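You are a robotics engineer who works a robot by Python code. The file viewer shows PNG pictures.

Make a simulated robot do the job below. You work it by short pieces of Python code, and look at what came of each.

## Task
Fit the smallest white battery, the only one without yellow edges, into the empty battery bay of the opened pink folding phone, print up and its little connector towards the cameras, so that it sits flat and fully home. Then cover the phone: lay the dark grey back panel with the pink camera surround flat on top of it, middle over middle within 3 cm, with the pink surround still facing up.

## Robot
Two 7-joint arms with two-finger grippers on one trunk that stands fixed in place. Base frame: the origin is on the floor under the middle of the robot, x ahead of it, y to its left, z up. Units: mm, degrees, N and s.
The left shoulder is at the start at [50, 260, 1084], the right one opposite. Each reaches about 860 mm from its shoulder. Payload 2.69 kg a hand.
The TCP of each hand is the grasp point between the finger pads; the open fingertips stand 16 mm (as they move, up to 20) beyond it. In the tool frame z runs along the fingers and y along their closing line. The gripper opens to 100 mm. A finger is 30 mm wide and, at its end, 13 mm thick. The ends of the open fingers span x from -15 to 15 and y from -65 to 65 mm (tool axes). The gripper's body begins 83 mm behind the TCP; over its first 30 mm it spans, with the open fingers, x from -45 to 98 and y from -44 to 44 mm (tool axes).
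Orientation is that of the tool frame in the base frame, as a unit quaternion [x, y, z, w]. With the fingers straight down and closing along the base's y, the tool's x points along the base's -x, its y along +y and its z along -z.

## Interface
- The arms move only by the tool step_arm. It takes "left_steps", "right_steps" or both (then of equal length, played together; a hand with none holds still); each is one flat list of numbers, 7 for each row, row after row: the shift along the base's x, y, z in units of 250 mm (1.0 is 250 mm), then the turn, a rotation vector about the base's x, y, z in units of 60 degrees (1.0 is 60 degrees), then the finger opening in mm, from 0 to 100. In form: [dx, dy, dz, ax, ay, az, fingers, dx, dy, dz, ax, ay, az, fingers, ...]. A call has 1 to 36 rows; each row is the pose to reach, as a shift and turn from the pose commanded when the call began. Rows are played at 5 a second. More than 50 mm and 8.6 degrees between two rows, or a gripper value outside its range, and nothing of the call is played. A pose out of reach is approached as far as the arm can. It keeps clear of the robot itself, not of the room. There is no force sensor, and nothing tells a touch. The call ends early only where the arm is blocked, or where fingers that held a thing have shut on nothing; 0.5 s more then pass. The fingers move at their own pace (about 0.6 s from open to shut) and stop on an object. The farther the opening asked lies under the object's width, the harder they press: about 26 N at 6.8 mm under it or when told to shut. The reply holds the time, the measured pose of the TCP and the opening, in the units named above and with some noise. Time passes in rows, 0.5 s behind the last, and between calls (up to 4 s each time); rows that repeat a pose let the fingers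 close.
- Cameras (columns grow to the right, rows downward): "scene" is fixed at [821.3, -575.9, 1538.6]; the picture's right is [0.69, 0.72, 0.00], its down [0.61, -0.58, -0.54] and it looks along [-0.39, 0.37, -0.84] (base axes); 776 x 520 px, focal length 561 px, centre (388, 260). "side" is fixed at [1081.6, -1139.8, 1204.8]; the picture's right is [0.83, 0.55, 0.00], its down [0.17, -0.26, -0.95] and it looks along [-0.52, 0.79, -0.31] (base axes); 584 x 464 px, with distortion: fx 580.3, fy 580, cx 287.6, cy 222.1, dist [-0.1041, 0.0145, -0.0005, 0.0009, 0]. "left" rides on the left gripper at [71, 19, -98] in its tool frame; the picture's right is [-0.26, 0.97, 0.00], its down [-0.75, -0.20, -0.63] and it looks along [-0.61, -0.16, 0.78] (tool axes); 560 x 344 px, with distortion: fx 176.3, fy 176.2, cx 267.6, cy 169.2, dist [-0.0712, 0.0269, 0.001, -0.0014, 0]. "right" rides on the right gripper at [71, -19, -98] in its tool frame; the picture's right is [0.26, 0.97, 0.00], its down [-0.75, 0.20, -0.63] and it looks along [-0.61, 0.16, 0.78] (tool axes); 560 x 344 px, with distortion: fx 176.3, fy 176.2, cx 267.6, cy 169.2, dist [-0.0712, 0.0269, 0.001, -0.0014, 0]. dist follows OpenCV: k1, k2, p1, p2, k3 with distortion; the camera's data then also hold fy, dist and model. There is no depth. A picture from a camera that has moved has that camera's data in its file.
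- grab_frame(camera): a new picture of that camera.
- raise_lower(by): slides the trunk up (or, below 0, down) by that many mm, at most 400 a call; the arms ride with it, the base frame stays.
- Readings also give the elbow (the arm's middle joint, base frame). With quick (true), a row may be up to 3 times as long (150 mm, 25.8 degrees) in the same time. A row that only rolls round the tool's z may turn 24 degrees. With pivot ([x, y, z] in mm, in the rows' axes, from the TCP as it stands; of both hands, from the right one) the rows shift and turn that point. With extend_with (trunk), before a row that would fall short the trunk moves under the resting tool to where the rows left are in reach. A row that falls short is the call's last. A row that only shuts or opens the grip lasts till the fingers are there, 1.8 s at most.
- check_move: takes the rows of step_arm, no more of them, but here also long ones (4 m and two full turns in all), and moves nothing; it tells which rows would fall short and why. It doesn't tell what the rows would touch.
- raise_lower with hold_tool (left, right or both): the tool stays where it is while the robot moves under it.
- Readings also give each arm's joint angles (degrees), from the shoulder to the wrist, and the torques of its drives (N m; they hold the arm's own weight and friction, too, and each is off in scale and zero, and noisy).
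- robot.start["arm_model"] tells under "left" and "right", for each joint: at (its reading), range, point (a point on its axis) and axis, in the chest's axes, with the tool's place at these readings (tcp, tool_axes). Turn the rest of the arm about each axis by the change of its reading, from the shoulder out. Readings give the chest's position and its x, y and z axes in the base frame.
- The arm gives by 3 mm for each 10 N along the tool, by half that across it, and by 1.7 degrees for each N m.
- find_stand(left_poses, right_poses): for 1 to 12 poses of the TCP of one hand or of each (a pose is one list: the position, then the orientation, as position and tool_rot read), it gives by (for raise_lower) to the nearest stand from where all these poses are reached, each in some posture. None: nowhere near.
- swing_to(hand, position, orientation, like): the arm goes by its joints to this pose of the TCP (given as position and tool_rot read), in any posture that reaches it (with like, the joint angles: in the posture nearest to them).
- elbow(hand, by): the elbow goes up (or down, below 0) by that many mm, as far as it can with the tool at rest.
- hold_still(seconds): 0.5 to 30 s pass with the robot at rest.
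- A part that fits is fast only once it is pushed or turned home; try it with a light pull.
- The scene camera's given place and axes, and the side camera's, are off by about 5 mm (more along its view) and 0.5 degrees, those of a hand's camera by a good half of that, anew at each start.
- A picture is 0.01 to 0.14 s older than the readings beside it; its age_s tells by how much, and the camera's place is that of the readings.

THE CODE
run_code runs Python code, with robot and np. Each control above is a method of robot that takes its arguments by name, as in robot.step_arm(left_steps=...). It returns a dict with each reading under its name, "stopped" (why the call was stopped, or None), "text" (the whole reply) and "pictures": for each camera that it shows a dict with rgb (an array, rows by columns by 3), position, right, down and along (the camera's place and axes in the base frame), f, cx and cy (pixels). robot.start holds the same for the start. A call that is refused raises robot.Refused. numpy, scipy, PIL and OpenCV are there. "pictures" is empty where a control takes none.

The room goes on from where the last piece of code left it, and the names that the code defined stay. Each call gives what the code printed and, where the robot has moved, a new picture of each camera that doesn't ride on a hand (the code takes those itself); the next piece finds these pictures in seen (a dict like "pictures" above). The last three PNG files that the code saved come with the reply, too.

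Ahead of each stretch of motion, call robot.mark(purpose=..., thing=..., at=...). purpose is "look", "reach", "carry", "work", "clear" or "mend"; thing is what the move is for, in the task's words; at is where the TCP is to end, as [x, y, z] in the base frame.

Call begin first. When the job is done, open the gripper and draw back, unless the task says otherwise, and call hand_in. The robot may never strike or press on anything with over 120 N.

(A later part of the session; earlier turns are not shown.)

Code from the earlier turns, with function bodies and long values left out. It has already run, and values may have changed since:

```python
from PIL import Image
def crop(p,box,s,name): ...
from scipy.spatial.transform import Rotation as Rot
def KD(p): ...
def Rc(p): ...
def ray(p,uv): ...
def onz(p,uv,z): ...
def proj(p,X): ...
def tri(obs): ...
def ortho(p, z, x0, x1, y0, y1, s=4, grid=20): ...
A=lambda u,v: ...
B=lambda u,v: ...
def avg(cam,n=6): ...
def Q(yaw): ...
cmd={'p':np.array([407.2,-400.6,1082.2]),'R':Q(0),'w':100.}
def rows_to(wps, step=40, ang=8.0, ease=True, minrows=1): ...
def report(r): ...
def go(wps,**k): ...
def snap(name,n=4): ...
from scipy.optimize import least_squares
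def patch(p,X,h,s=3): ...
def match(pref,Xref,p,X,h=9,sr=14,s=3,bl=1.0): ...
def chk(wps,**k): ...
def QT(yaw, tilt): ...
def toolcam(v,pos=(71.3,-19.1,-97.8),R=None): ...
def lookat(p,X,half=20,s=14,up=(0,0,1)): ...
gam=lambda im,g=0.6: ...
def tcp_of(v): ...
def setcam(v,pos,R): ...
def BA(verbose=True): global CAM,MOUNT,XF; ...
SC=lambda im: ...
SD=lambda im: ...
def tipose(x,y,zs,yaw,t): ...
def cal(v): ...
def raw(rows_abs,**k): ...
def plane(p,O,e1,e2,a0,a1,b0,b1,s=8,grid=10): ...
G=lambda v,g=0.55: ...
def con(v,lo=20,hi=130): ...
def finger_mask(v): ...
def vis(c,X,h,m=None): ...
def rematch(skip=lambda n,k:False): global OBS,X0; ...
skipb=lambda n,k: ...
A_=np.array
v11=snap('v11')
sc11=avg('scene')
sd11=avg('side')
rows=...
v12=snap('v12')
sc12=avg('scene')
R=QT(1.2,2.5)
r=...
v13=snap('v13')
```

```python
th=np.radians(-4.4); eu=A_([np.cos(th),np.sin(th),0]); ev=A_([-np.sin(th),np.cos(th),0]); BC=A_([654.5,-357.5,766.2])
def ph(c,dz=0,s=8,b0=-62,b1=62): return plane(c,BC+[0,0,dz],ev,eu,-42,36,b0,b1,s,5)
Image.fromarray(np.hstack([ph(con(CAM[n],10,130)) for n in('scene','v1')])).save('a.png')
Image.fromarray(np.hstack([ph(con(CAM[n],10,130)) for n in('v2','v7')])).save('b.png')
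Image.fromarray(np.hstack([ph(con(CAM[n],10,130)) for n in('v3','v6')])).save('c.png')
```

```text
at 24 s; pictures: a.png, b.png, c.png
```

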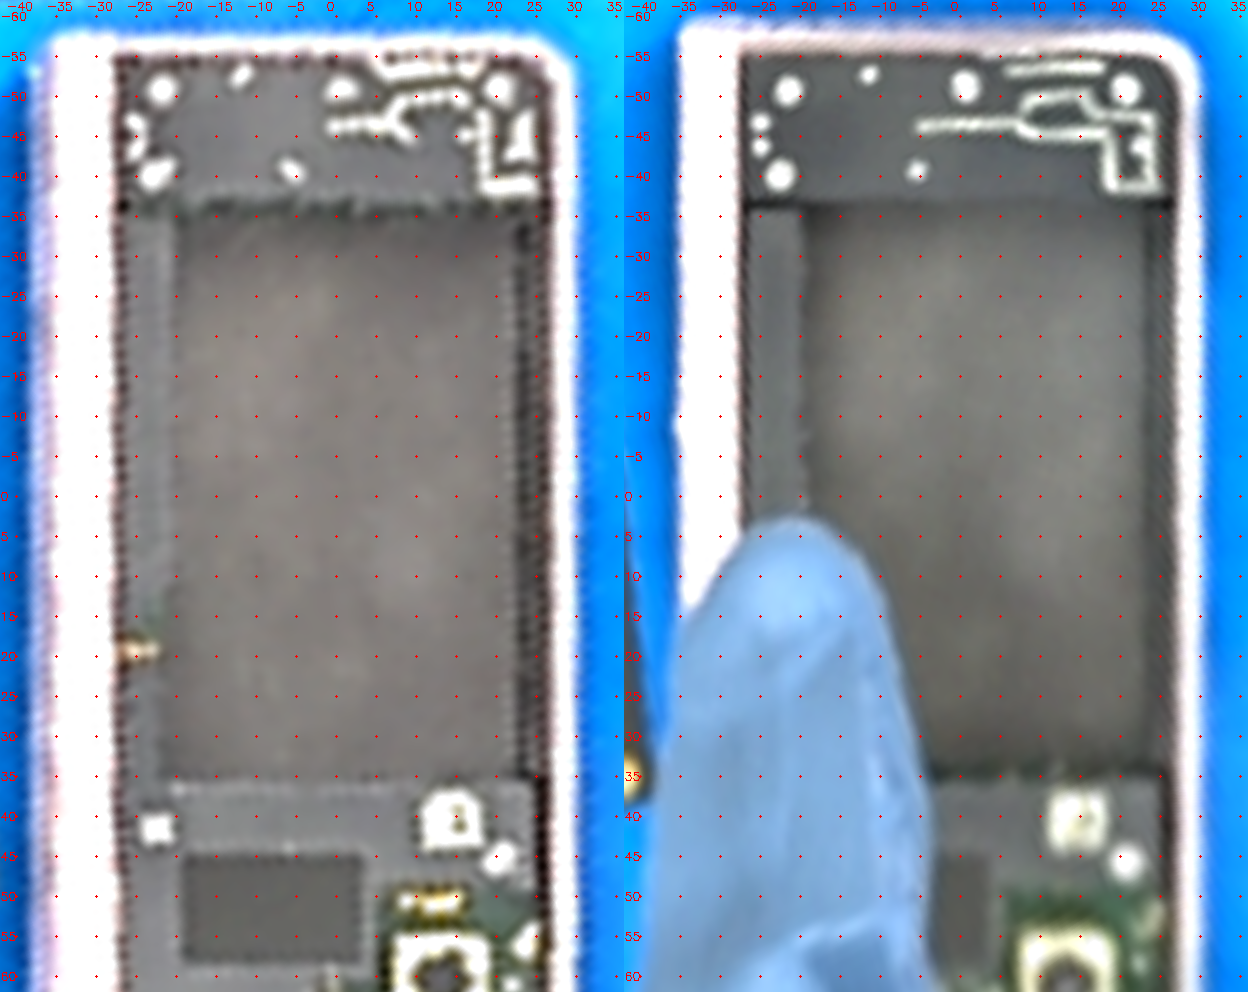

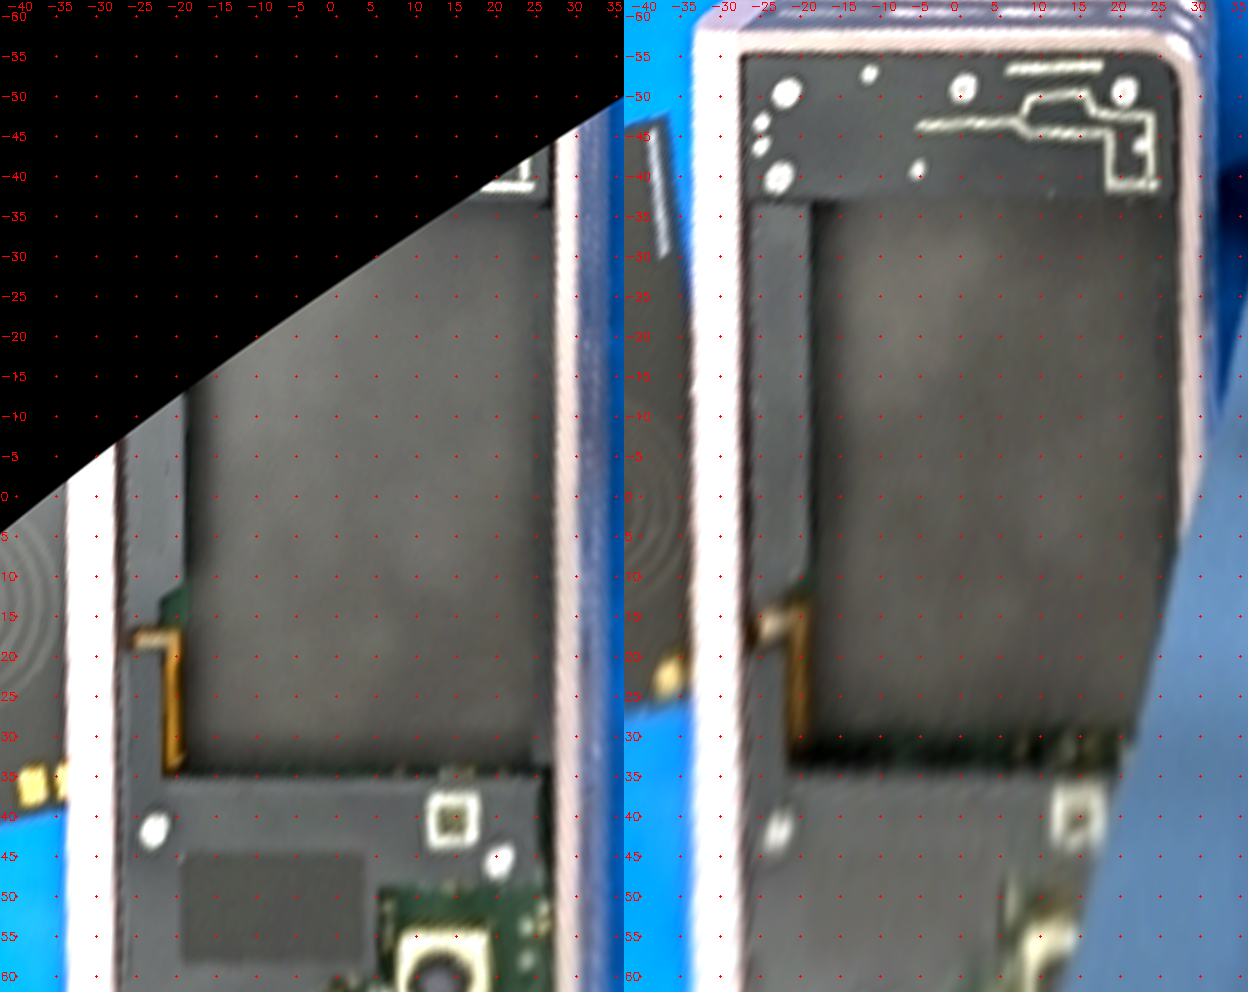

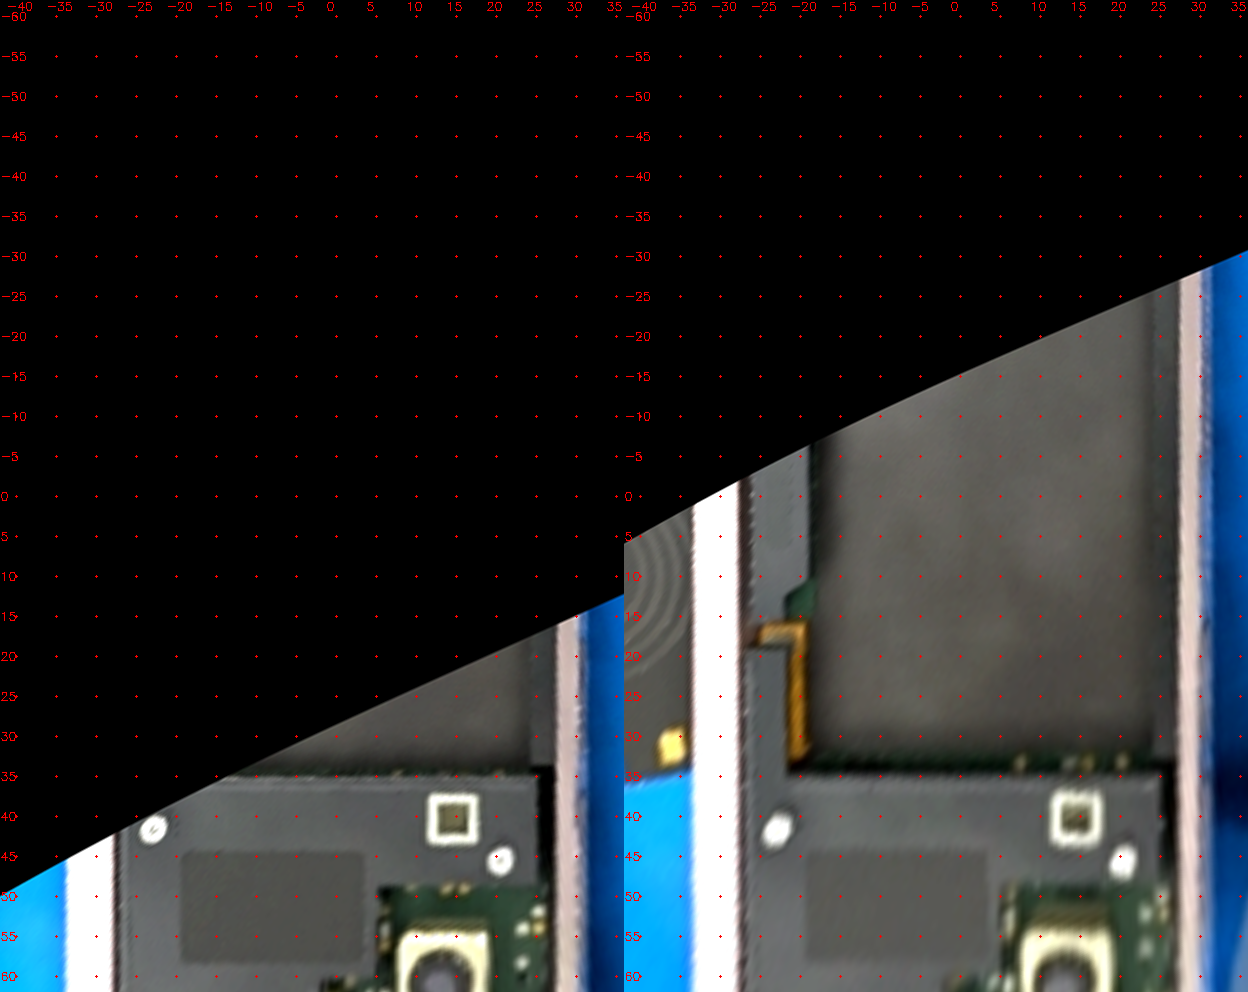

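```python
PH=lambda u,v,z:A_([*(BC+u*eu+v*ev)[:2],z])
robot.mark(purpose='carry',thing='smallest white battery',at=[float(x) for x in PH(24.6,2.25,789)])
r=go([((526,-281.4,773),QT(1.2,2.5),30),((545,-283,790),QT(-10,1.5),30),((575,-288,798),QT(-36,0),30)],step=14,ang=8)
v14=snap('v14')
Image.fromarray(np.hstack([plane(toolcam(v,*MOUNT),(0,0,7),(0,1,0),(-1,0,0),-40,40,-25,80,8,10) for v in (v13,v14)])).save('a.png')
```

```text
t 26.2 stopped None cmd [ 575. -288.  798.] meas [575.0, -287.9, 797.6] d [ 0.   0.1 -0.4] drot [ 0.22 -0.07 -0.11] w 38.9
  q [87.0, 40.8, -99.6, 77.6, -89.7, 78.1, -107.0] tau [14.12, 1.89, 9.22, -0.04, 0.09, -0.09, -0.12] chest [0.7, -0.0, 1084.5]
v14 cam in tool [ 71.  -20.4 -96.9]
at 26 s; pictures: scene, side, a.png
```

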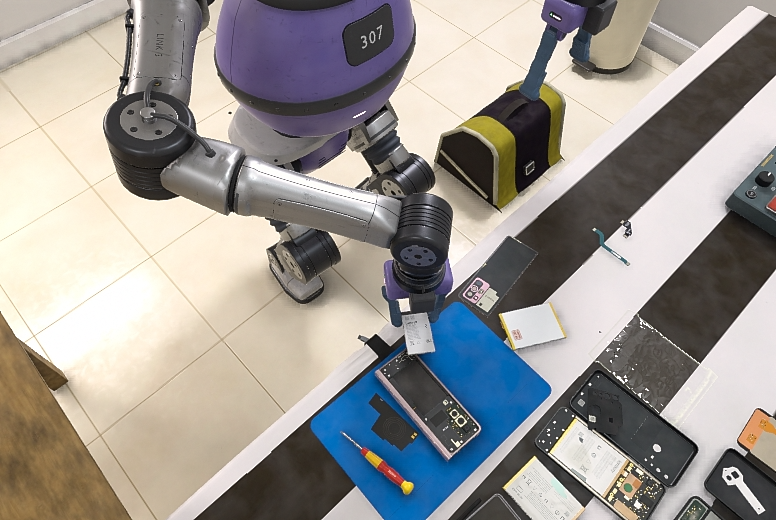

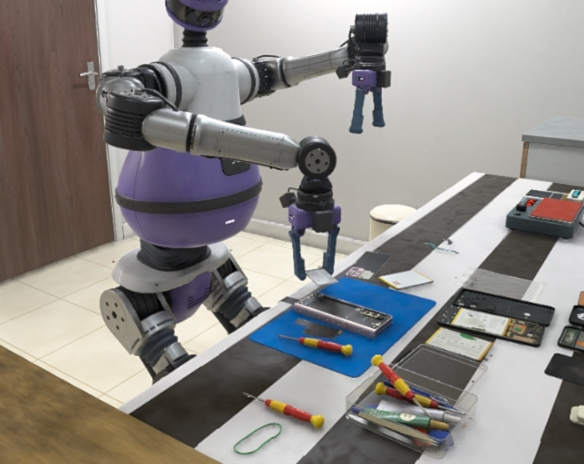

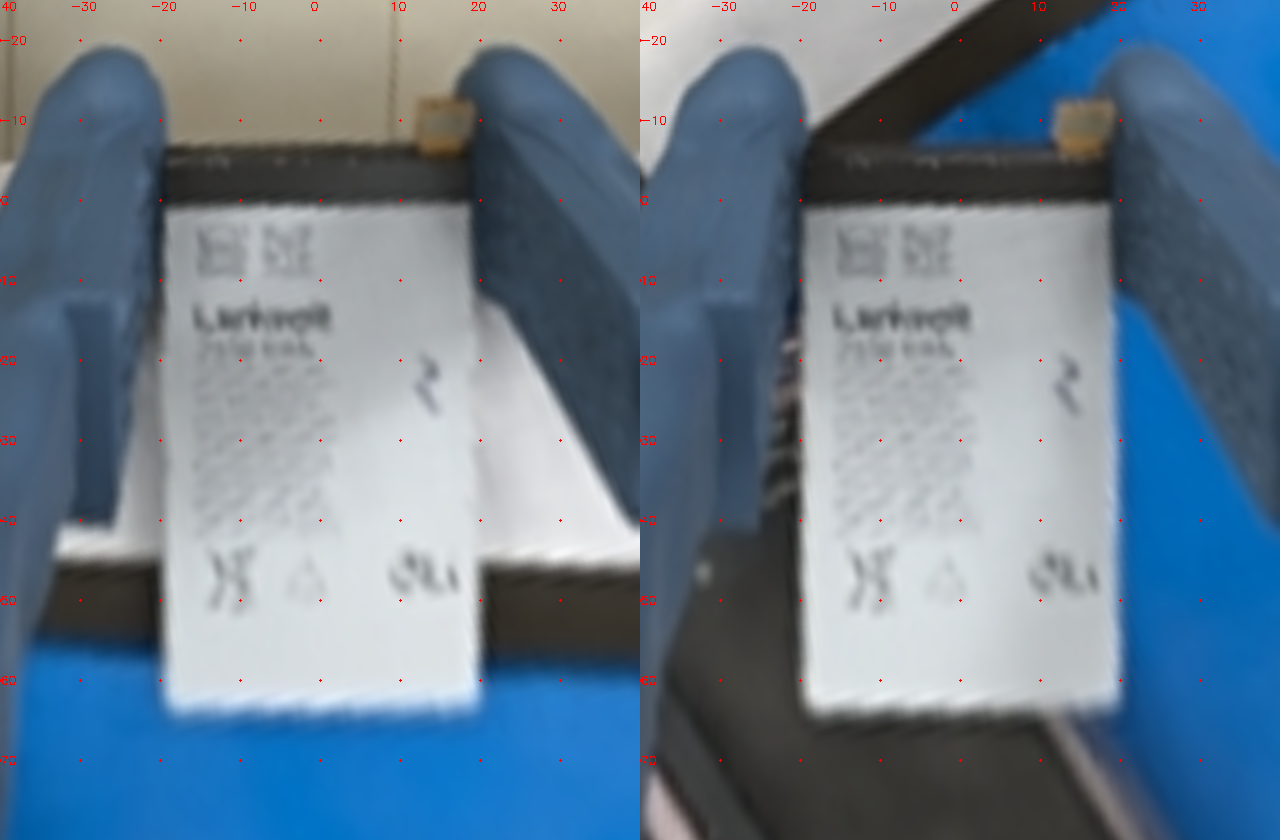

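```python
pe=PH(26,2.25,798); p0=cmd['p']
wps=[]
for f in (0.25,0.5,0.75,0.93,1):
    p=p0+(pe-p0)*f; p[2]=798+(7 if f<1 else 0)*min(1,f*2)
    wps.append((p,QT(-36-148.4*f,-14*f*f),30))
chk(wps,ang=8.3)
r=go(wps,ang=8.3)
v15=snap('v15'); sc15=avg('scene'); sd15=avg('side')
crop(v15,(160,80,380,260),6,'a.png')
Image.fromarray(np.hstack([plane(toolcam(v,*MOUNT),(0,0,7),(0,1,0),(-1,0,0),-40,40,-25,80,8,10) for v in (v14,v15)])).save('b.png')
Image.fromarray(np.hstack([ph(G(c,.7),0,7,-62,105) for c in(SC(sc15),cal(v15))])).save('c.png')
```

```text
19 every row is in reach
t 30.4 stopped None cmd [ 680.6 -357.3  798. ] meas [680.0, -357.2, 798.1] d [-0.6  0.1  0.1] drot [-0.27 -0.01 -0.02] w 38.9
  q [85.6, 35.8, -99.1, 55.2, -92.7, 65.7, 25.6] tau [15.67, 2.72, 8.01, -0.42, -0.08, -0.38, -0.15] chest [-0.2, 1.0, 1086.2]
v15 cam in tool [ 70.3 -19.7 -97.8]
at 30 s; pictures: scene, side, a.png, b.png, c.png
```

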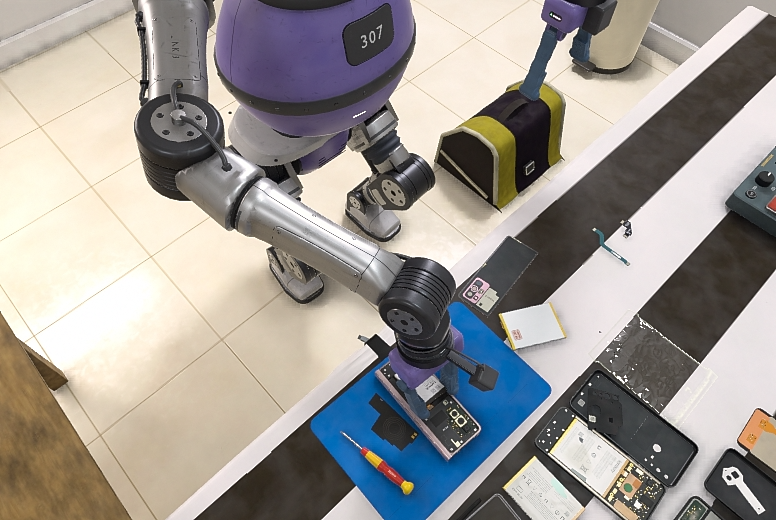

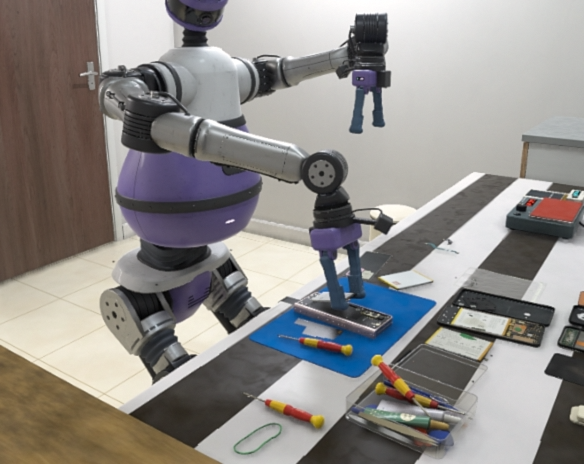

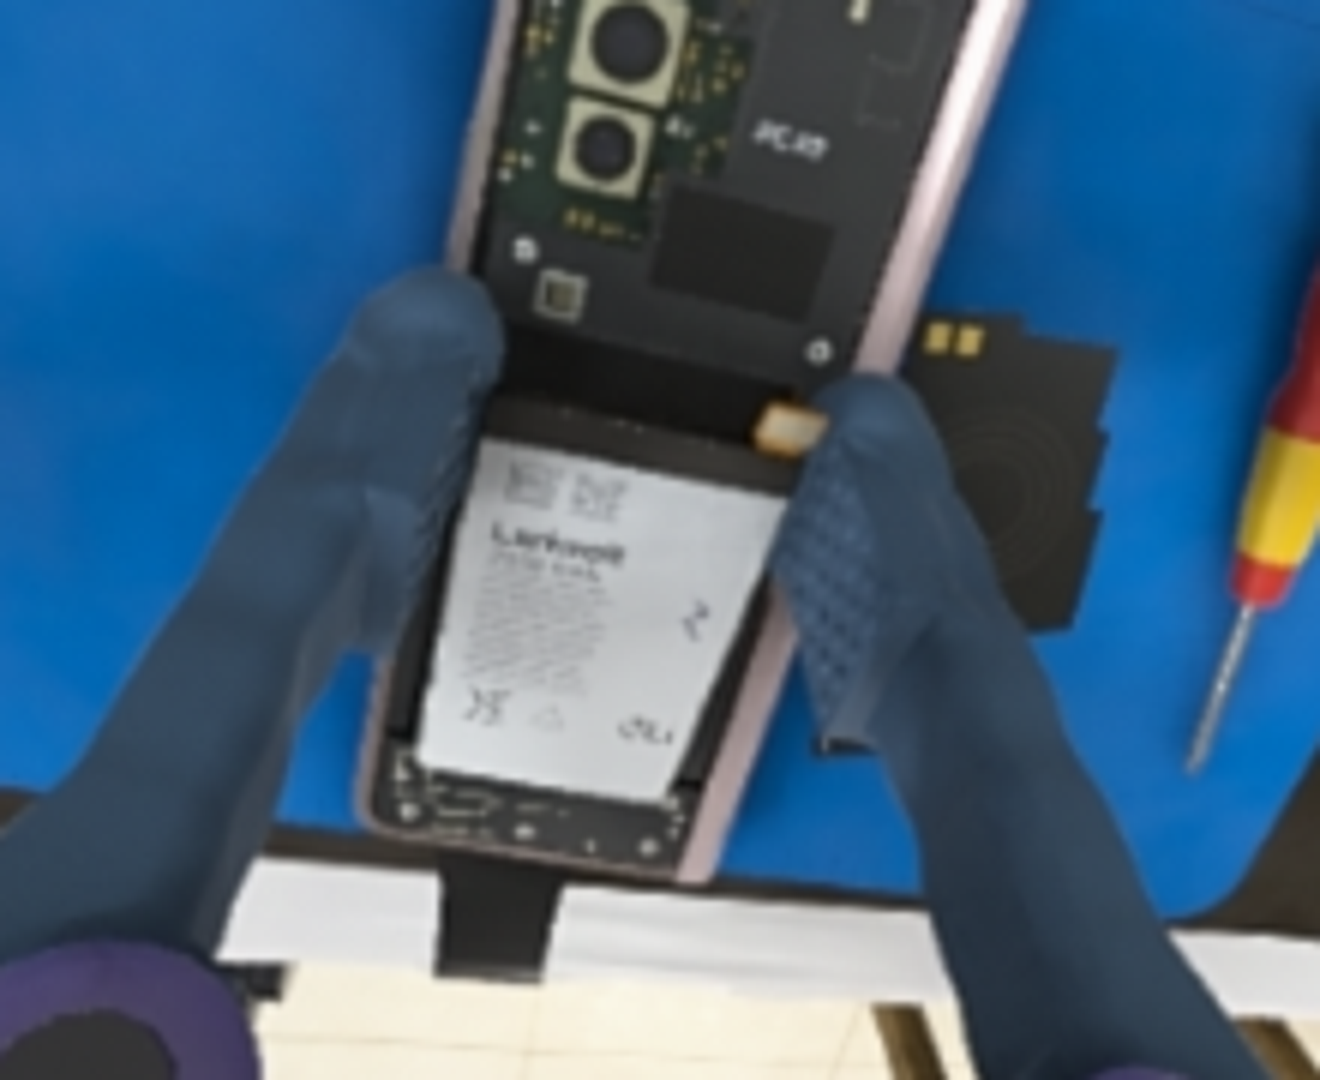

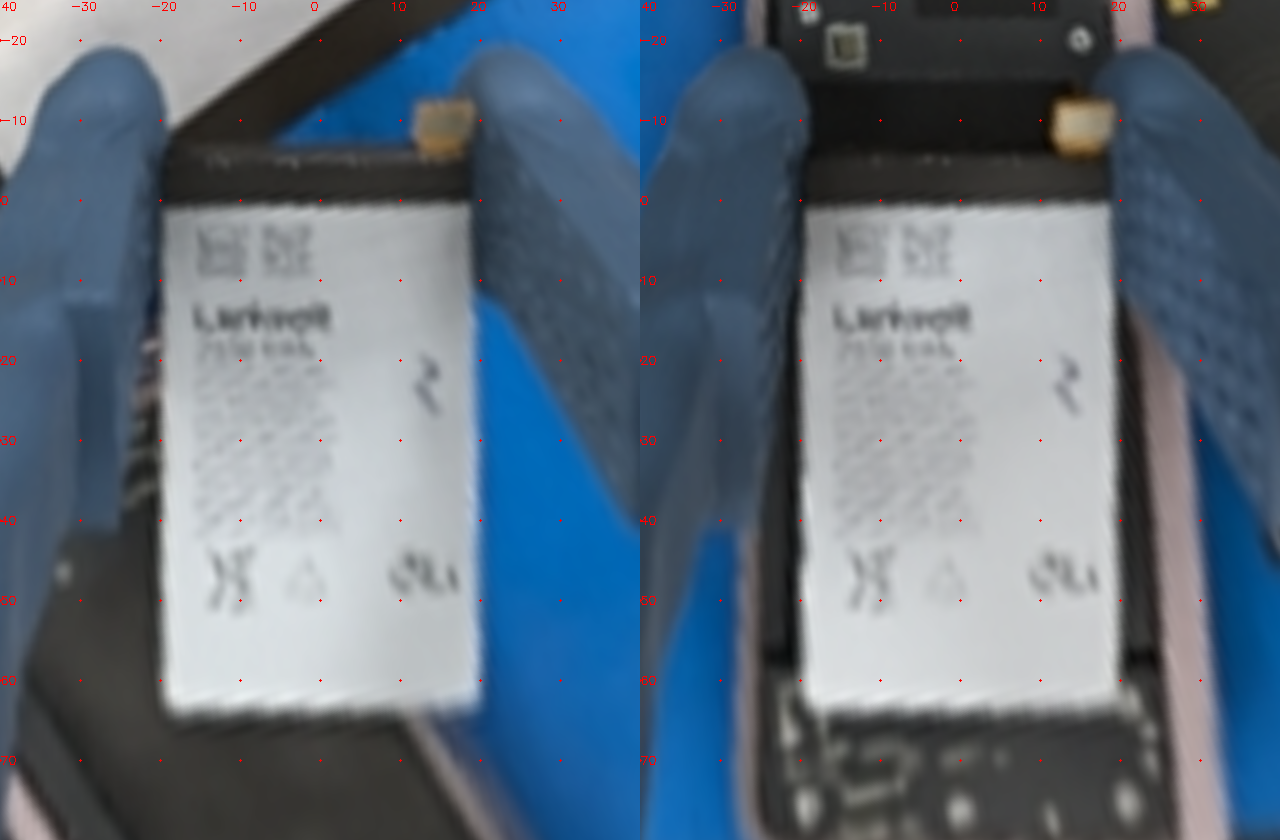

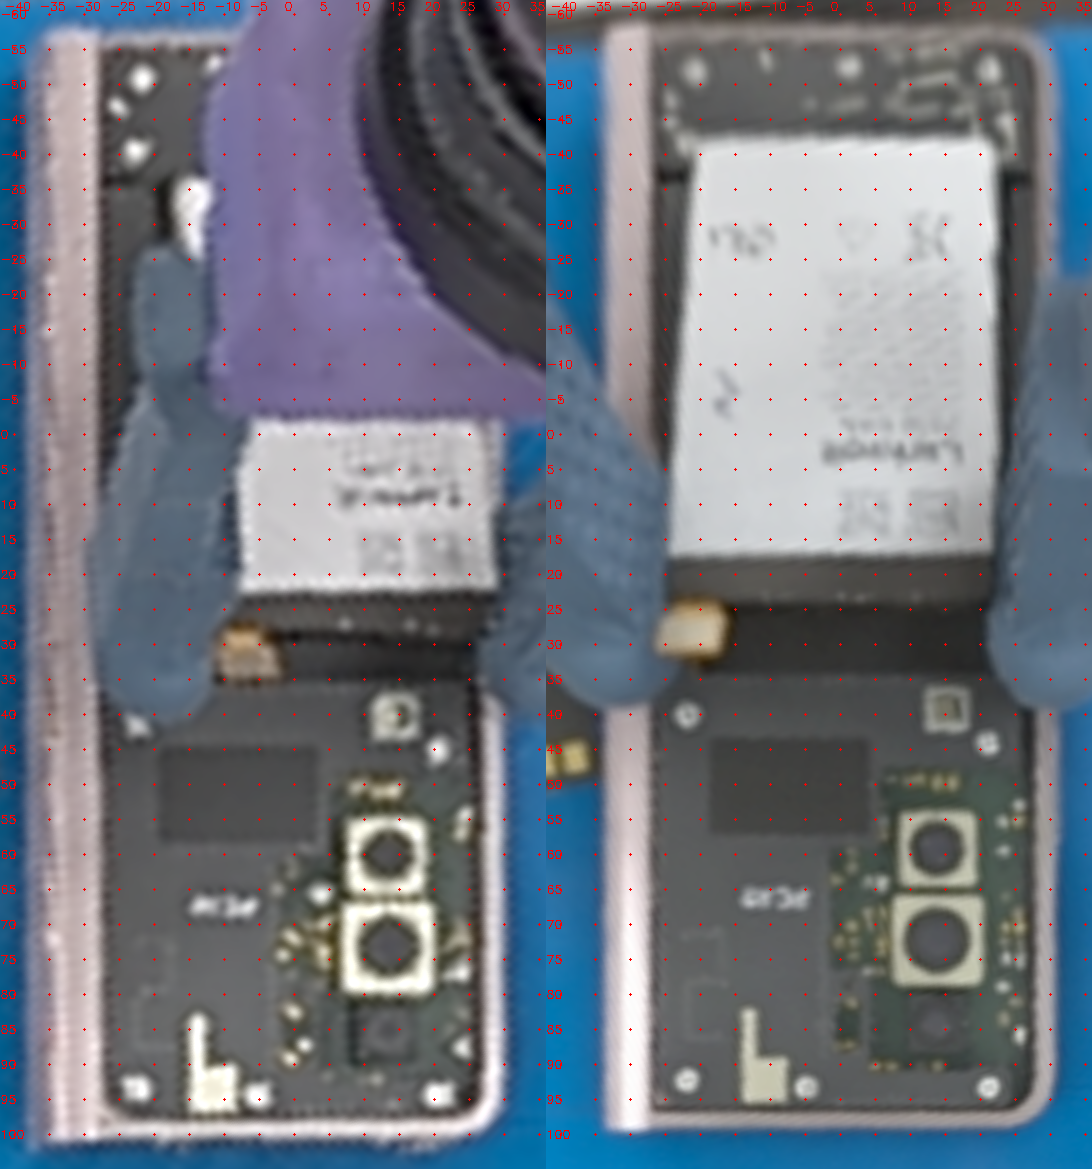

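```python
PF=[(-50.7,-21.5),(-51,0.5),(-51,20.6),(40,14.7),(45.5,20.7),(41.7,-22.6),(45,-18),(45,3),(58,-18),(67,-10),(93,-22.5),(93,-11),(94,20.5)]
def localize(v,pf=PF,extra=(),quiet=False):
    c=cal(v); Xs=[];us=[]; m=finger_mask(v)
    for u_,v_ in pf:
        X=PH(u_,v_,766.2); ref=CAM['v7'] if u_<0 else CAM['v3'] if u_<80 else CAM['v2']
        if not vis(c,X,3,m): continue
        res=np.linalg.norm(X-c['position'])**2/c['f']/abs(X[2]-c['position'][2])
        uv,s=match(ref,X,c,X,h=4,sr=4,s=5,bl=max(.5,.5*res))
        if uv is not None and s>0.75: Xs.append(X);us.append(uv)
    Xs=A_(Xs);us=A_(us); p0,R0_=c['tcp']
    def mk(x):
        R=Rot.from_rotvec(x[3:],degrees=True)*R0_; cc=setcam(v,p0+x[:3]+R.apply(MOUNT[0]),R*MOUNT[1]); cc['tcp']=(p0+x[:3],R); return cc
    s=least_squares(lambda x:np.r_[((proj(mk(x),Xs)-us)/0.25).ravel(),x[:3]/1.5,x[3:]/0.25],np.zeros(6),loss='soft_l1')
    cc=mk(s.x); print('loc',len(Xs),s.x.round(2),'px',np.linalg.norm(proj(cc,Xs)-us,axis=1).round(2),'tcp uvz',toPH(cc['tcp'][0]),'cmd uvz',toPH(v['cmd']['p']))
    return cc
toPH=lambda X:A_([(X-BC)@eu,(X-BC)@ev,X[2]]).round(2)
c15=localize(v15)
def batcorners(c):
    p,R=c['tcp']
    for n,X in [('foot top L',(-63.8,-19.3,6.8)),('foot top R',(-63.8,19.7,6.8)),('white L',(-1,-19.6,7.5)),('white R',(-.8,19.3,7.5)),('foot under',(-63.8,.2,10.5)),('tip',(-8.5,0,13.3))]:
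        print('  ',n,toPH(p+R.apply(X)))
batcorners(c15)
tc=toolcam(v15,*MOUNT)
for n,Xt,(u_,v_) in [('foot R',(-64.2,20,7),(-36.5,-17)),('white R',(-.4,18.9,7),(22.7,-8.2)),('white L',(-.8,-19.4,7),(22.3,29.2))]:
    X,e=tri([(c15,proj(tc,Xt)[0]),(CAM['scene'],proj(CAM['scene'],PH(u_,v_,766.2))[0])]); print(n,toPH(X),e)
Image.fromarray(np.hstack([ph(con(c,5,110),0,8,-62,62) for c in(CAM['v7'],c15)])).save('a.png')
```

```text
loc 10 [ 1.11 -0.8   0.44 -0.05 -0.21  0.08] px [0.07 0.05 0.08 0.11 0.35 0.1  0.04 0.52 0.19 0.15] tcp uvz [ 26.52   1.55 798.47] cmd uvz [ 26.     2.25 798.  ]
   foot top L [-33.63  20.7  776.  ]
   foot top R [-33.61 -18.3  776.24]
   white L [ 27.4   21.11 790.84]
   white R [ 27.6  -17.79 791.13]
   foot under [-32.71   1.18 772.53]
   tip [ 21.57   1.46 783.49]
foot R [-34.17 -18.99 775.24] [array([ 0.3, -0.2]), array([ 0. , -0.2])]
white R [ 29.21 -15.99 795.93] [array([-0.1,  0.3]), array([0.1, 0.1])]
white L [ 28.03  20.93 792.99] [array([-0.,  0.]), array([0., 0.])]
at 30 s; pictures: a.png
```

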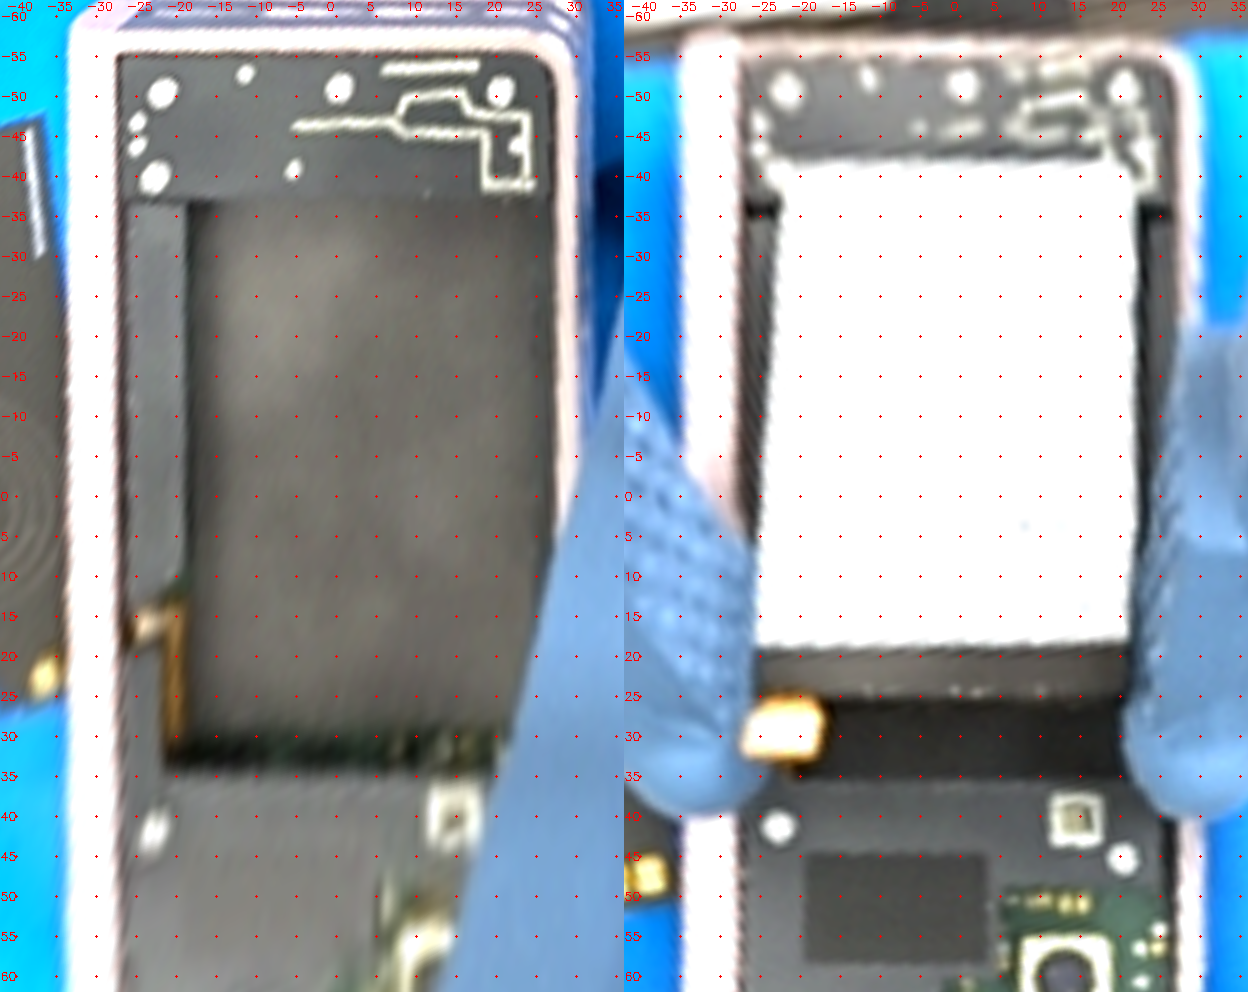

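```python
foot=A_([-63.8,.2,10.5])
Fw=cmd['p']+cmd['R'].apply(foot)+(-0.9)*eu+0.9*ev+[0,0,-8.4]
R=QT(-184.6,-12.8); p=Fw-R.apply(foot); print(toPH(p))
r=raw([(p+[0.3,0,6],QT(-184.6,-13.5),30),(p+[0.1,0,2.5],QT(-184.6,-13),30),(p,R,30)])
v16=snap('v16'); c16=localize(v16); batcorners(c16)
sc16=avg('scene'); sd16=avg('side')
Image.fromarray(np.hstack([ph(G(c,.6),0,8,-62,62) for c in(SC(sc16),c16)])).save('a.png')
Image.fromarray(np.hstack([plane(toolcam(v,*MOUNT),(0,0,7),(0,1,0),(-1,0,0),-40,40,-25,80,8,10) for v in (v15,v16)])).save('b.png')
crop(sd16,(285,270,400,345),10,'c.png')
```

```text
[ 25.62   2.94 788.35]
t 31.4 stopped None cmd [ 680.3 -356.5  788.4] meas [680.0, -355.3, 787.7] d [-0.3  1.2 -0.7] drot [-0.06 -0.3  -0.13] w 38.9
  q [84.6, 34.9, -98.9, 53.3, -91.9, 65.7, 24.9] tau [15.6, 2.42, 6.98, -0.29, -0.25, -0.33, -0.07] chest [-0.2, 1.0, 1086.2]
v16 cam in tool [ 70.8 -19.4 -98.1]
loc 9 [ 0.89 -1.68  1.21 -0.02 -0.21  0.06] px [0.14 0.16 0.02 0.39 0.3  0.14 0.45 0.34 0.06] tcp uvz [ 26.38   2.37 789.02] cmd uvz [ 25.62   2.94 788.35]
   foot top L [-34.02  21.93 767.61]
   foot top R [-34.2  -17.07 767.64]
   white L [ 27.23  21.96 781.48]
   white R [ 27.25 -16.94 781.55]
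   foot under [-33.25   2.42 764.03]
   tip [ 21.19   2.38 774.11]
at 31 s; pictures: scene, side, a.png, b.png, c.png
```

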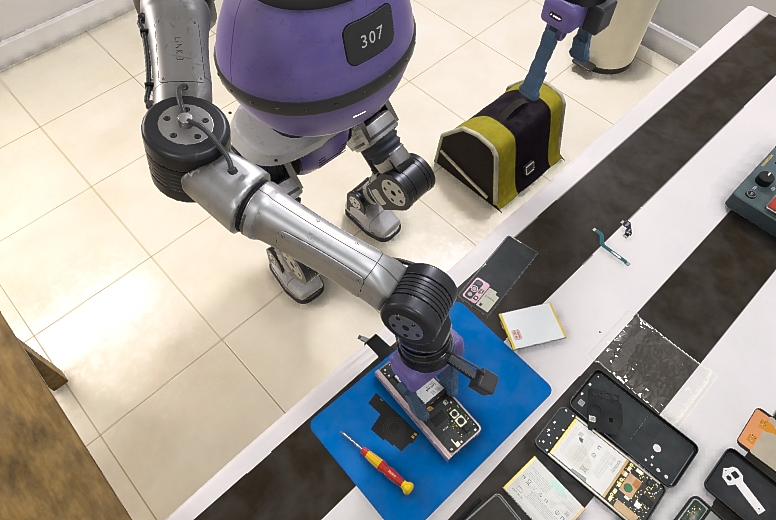

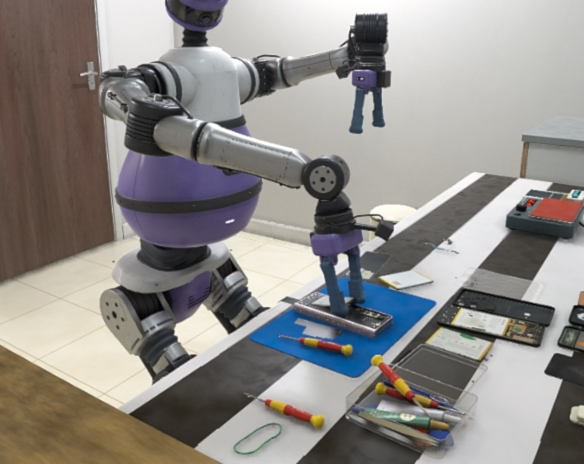

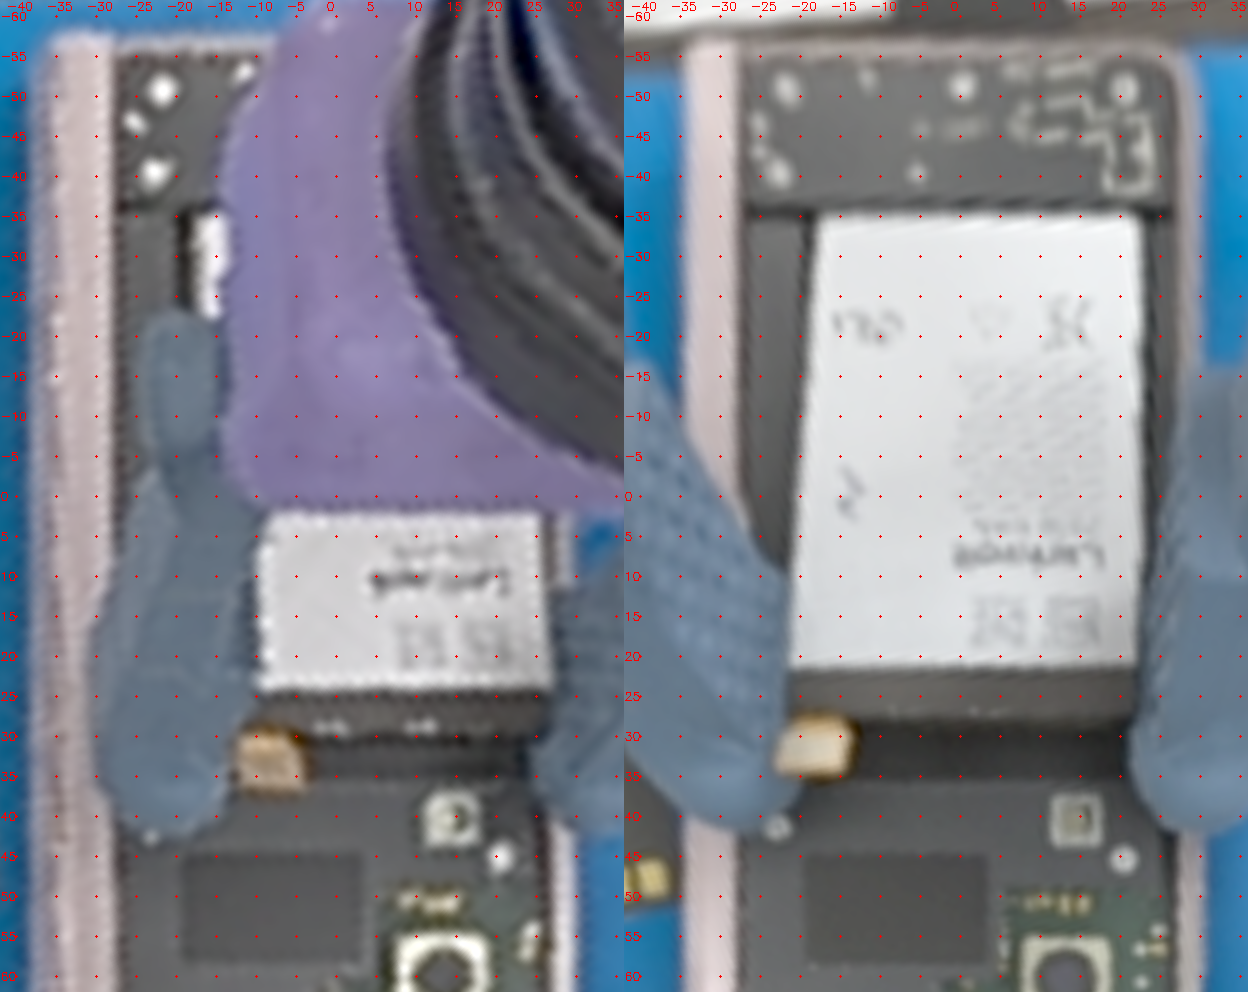

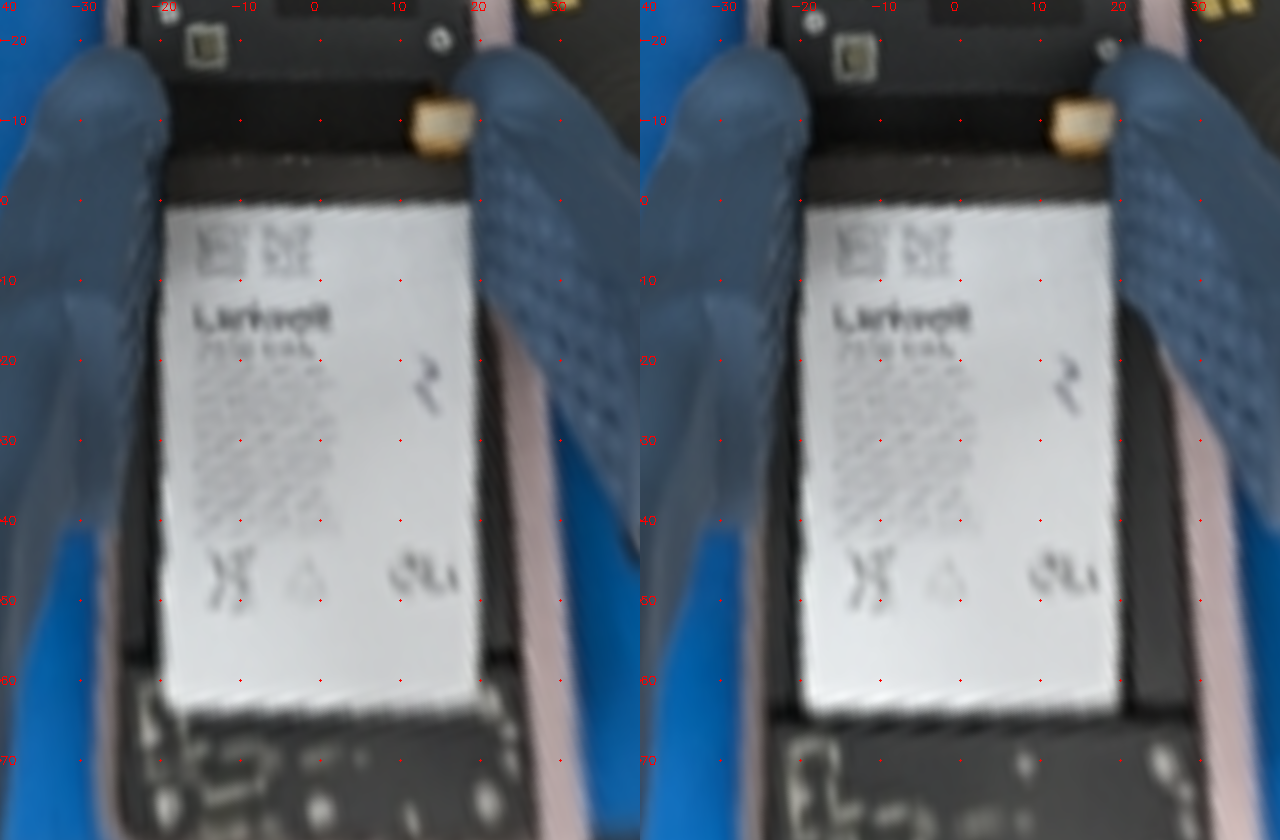

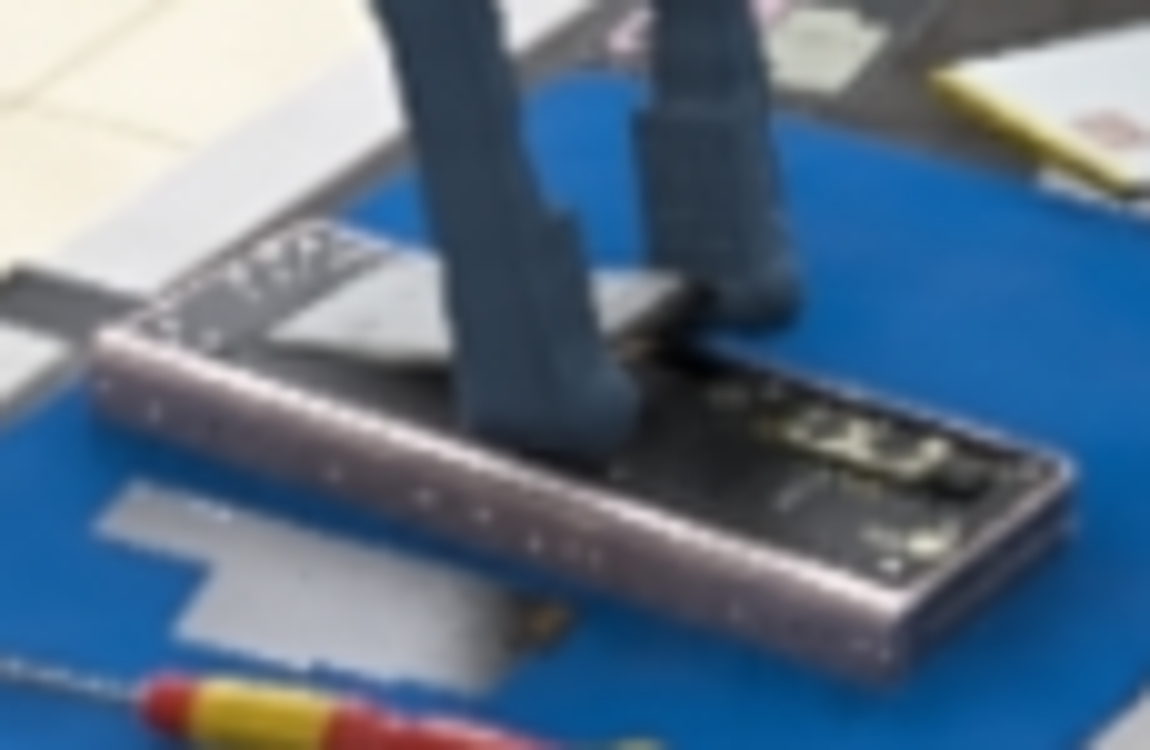

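```python
p=cmd['p']-1.6*eu-0.3*ev+[0,0,-0.9]
r=raw([(p,cmd['R'],30)])
v17=snap('v17'); c17=localize(v17); batcorners(c17)
sc17=avg('scene')
Image.fromarray(np.hstack([ph(G(c,.6),0,8,-62,62) for c in(SC(sc17),c17)])).save('a.png')
```

```text
t 31.8 stopped None cmd [ 678.7 -356.7  787.5] meas [678.0, -355.6, 787.7] d [-0.7  1.1  0.2] drot [-0.06 -0.3  -0.13] w 38.9
  q [84.5, 35.1, -99.0, 53.9, -92.1, 65.6, 25.3] tau [15.64, 2.66, 7.19, -0.23, -0.15, -0.42, -0.16] chest [-0.3, 1.0, 1086.2]
v17 cam in tool [ 70.5 -18.7 -98.9]
loc 10 [ 1.91 -0.76  0.54 -0.   -0.25  0.04] px [0.1  0.08 0.08 0.05 0.45 0.22 0.05 0.47 0.28 0.12] tcp uvz [ 25.32   2.8  788.31] cmd uvz [ 24.02   2.64 787.45]
   foot top L [-35.05  22.41 766.86]
   foot top R [-35.27 -16.59 766.89]
   white L [ 26.19  22.39 780.77]
   white R [ 26.17 -16.51 780.84]
   foot under [-34.3    2.9  763.28]
   tip [ 20.14   2.81 773.4 ]
at 32 s; pictures: scene, side, a.png
```

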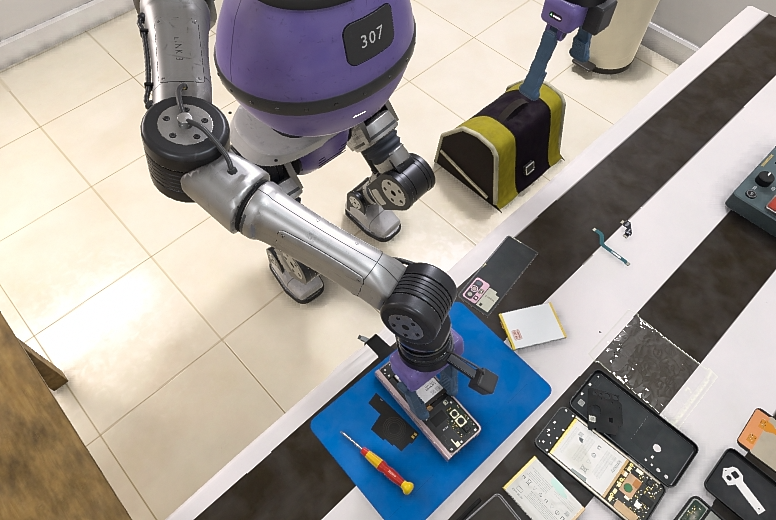

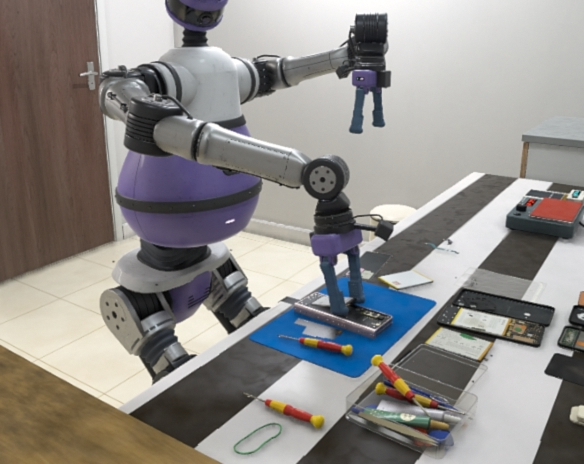

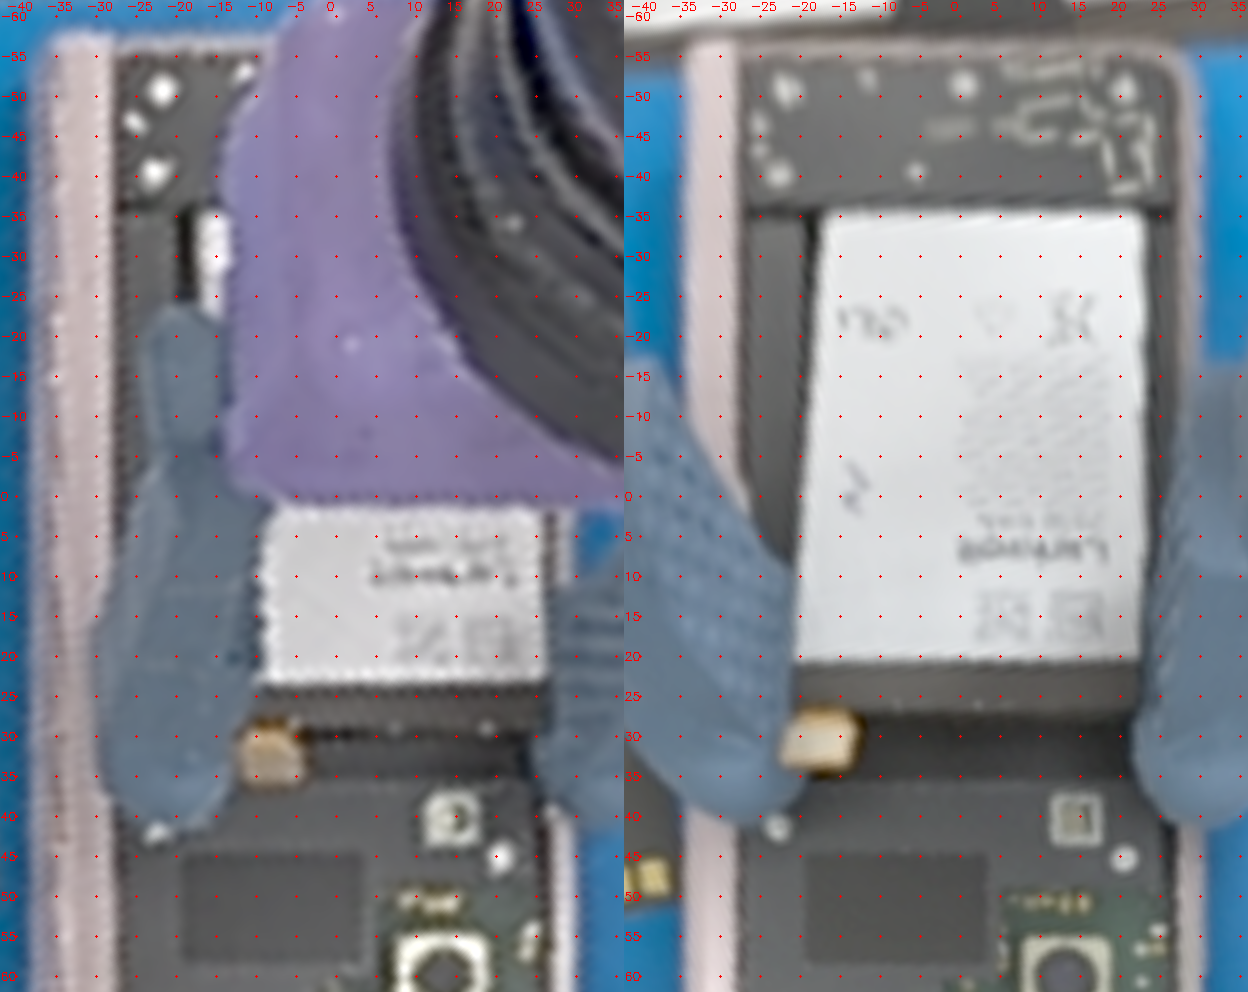

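```python
p=cmd['p']-0.5*eu-0.9*ev; R=cmd['R']
r=raw([(p,R,30),(p,R,35),(p,R,43)])
v18=snap('v18'); c18=localize(v18)
sc18=avg('scene'); sd18=avg('side')
Image.fromarray(np.hstack([ph(G(c,.6),0,8,-62,62) for c in(SC(sc18),c18)])).save('a.png')
crop(v18,(190,95,350,235),8,'b.png')
crop(sd18,(285,270,400,345),10,'c.png')
```

```text
t 32.9 stopped None cmd [ 678.1 -357.6  787.5] meas [677.4, -357.0, 786.7] d [-0.7  0.6 -0.8] drot [-0.04 -0.3  -0.25] w 42.3
  q [84.5, 35.4, -99.0, 54.1, -92.2, 65.5, 25.3] tau [15.45, 1.96, 7.17, -0.46, -0.07, -0.37, -0.13] chest [-0.3, 1.0, 1086.2]
v18 cam in tool [ 70.  -18.7 -98.6]
loc 10 [ 1.37 -0.97  0.8  -0.03 -0.29  0.02] px [0.08 0.04 0.06 0.17 0.38 0.17 0.07 0.67 0.27 0.08] tcp uvz [ 24.21   1.23 787.69] cmd uvz [ 23.52   1.74 787.45]
at 33 s; pictures: scene, side, a.png, b.png, c.png
```

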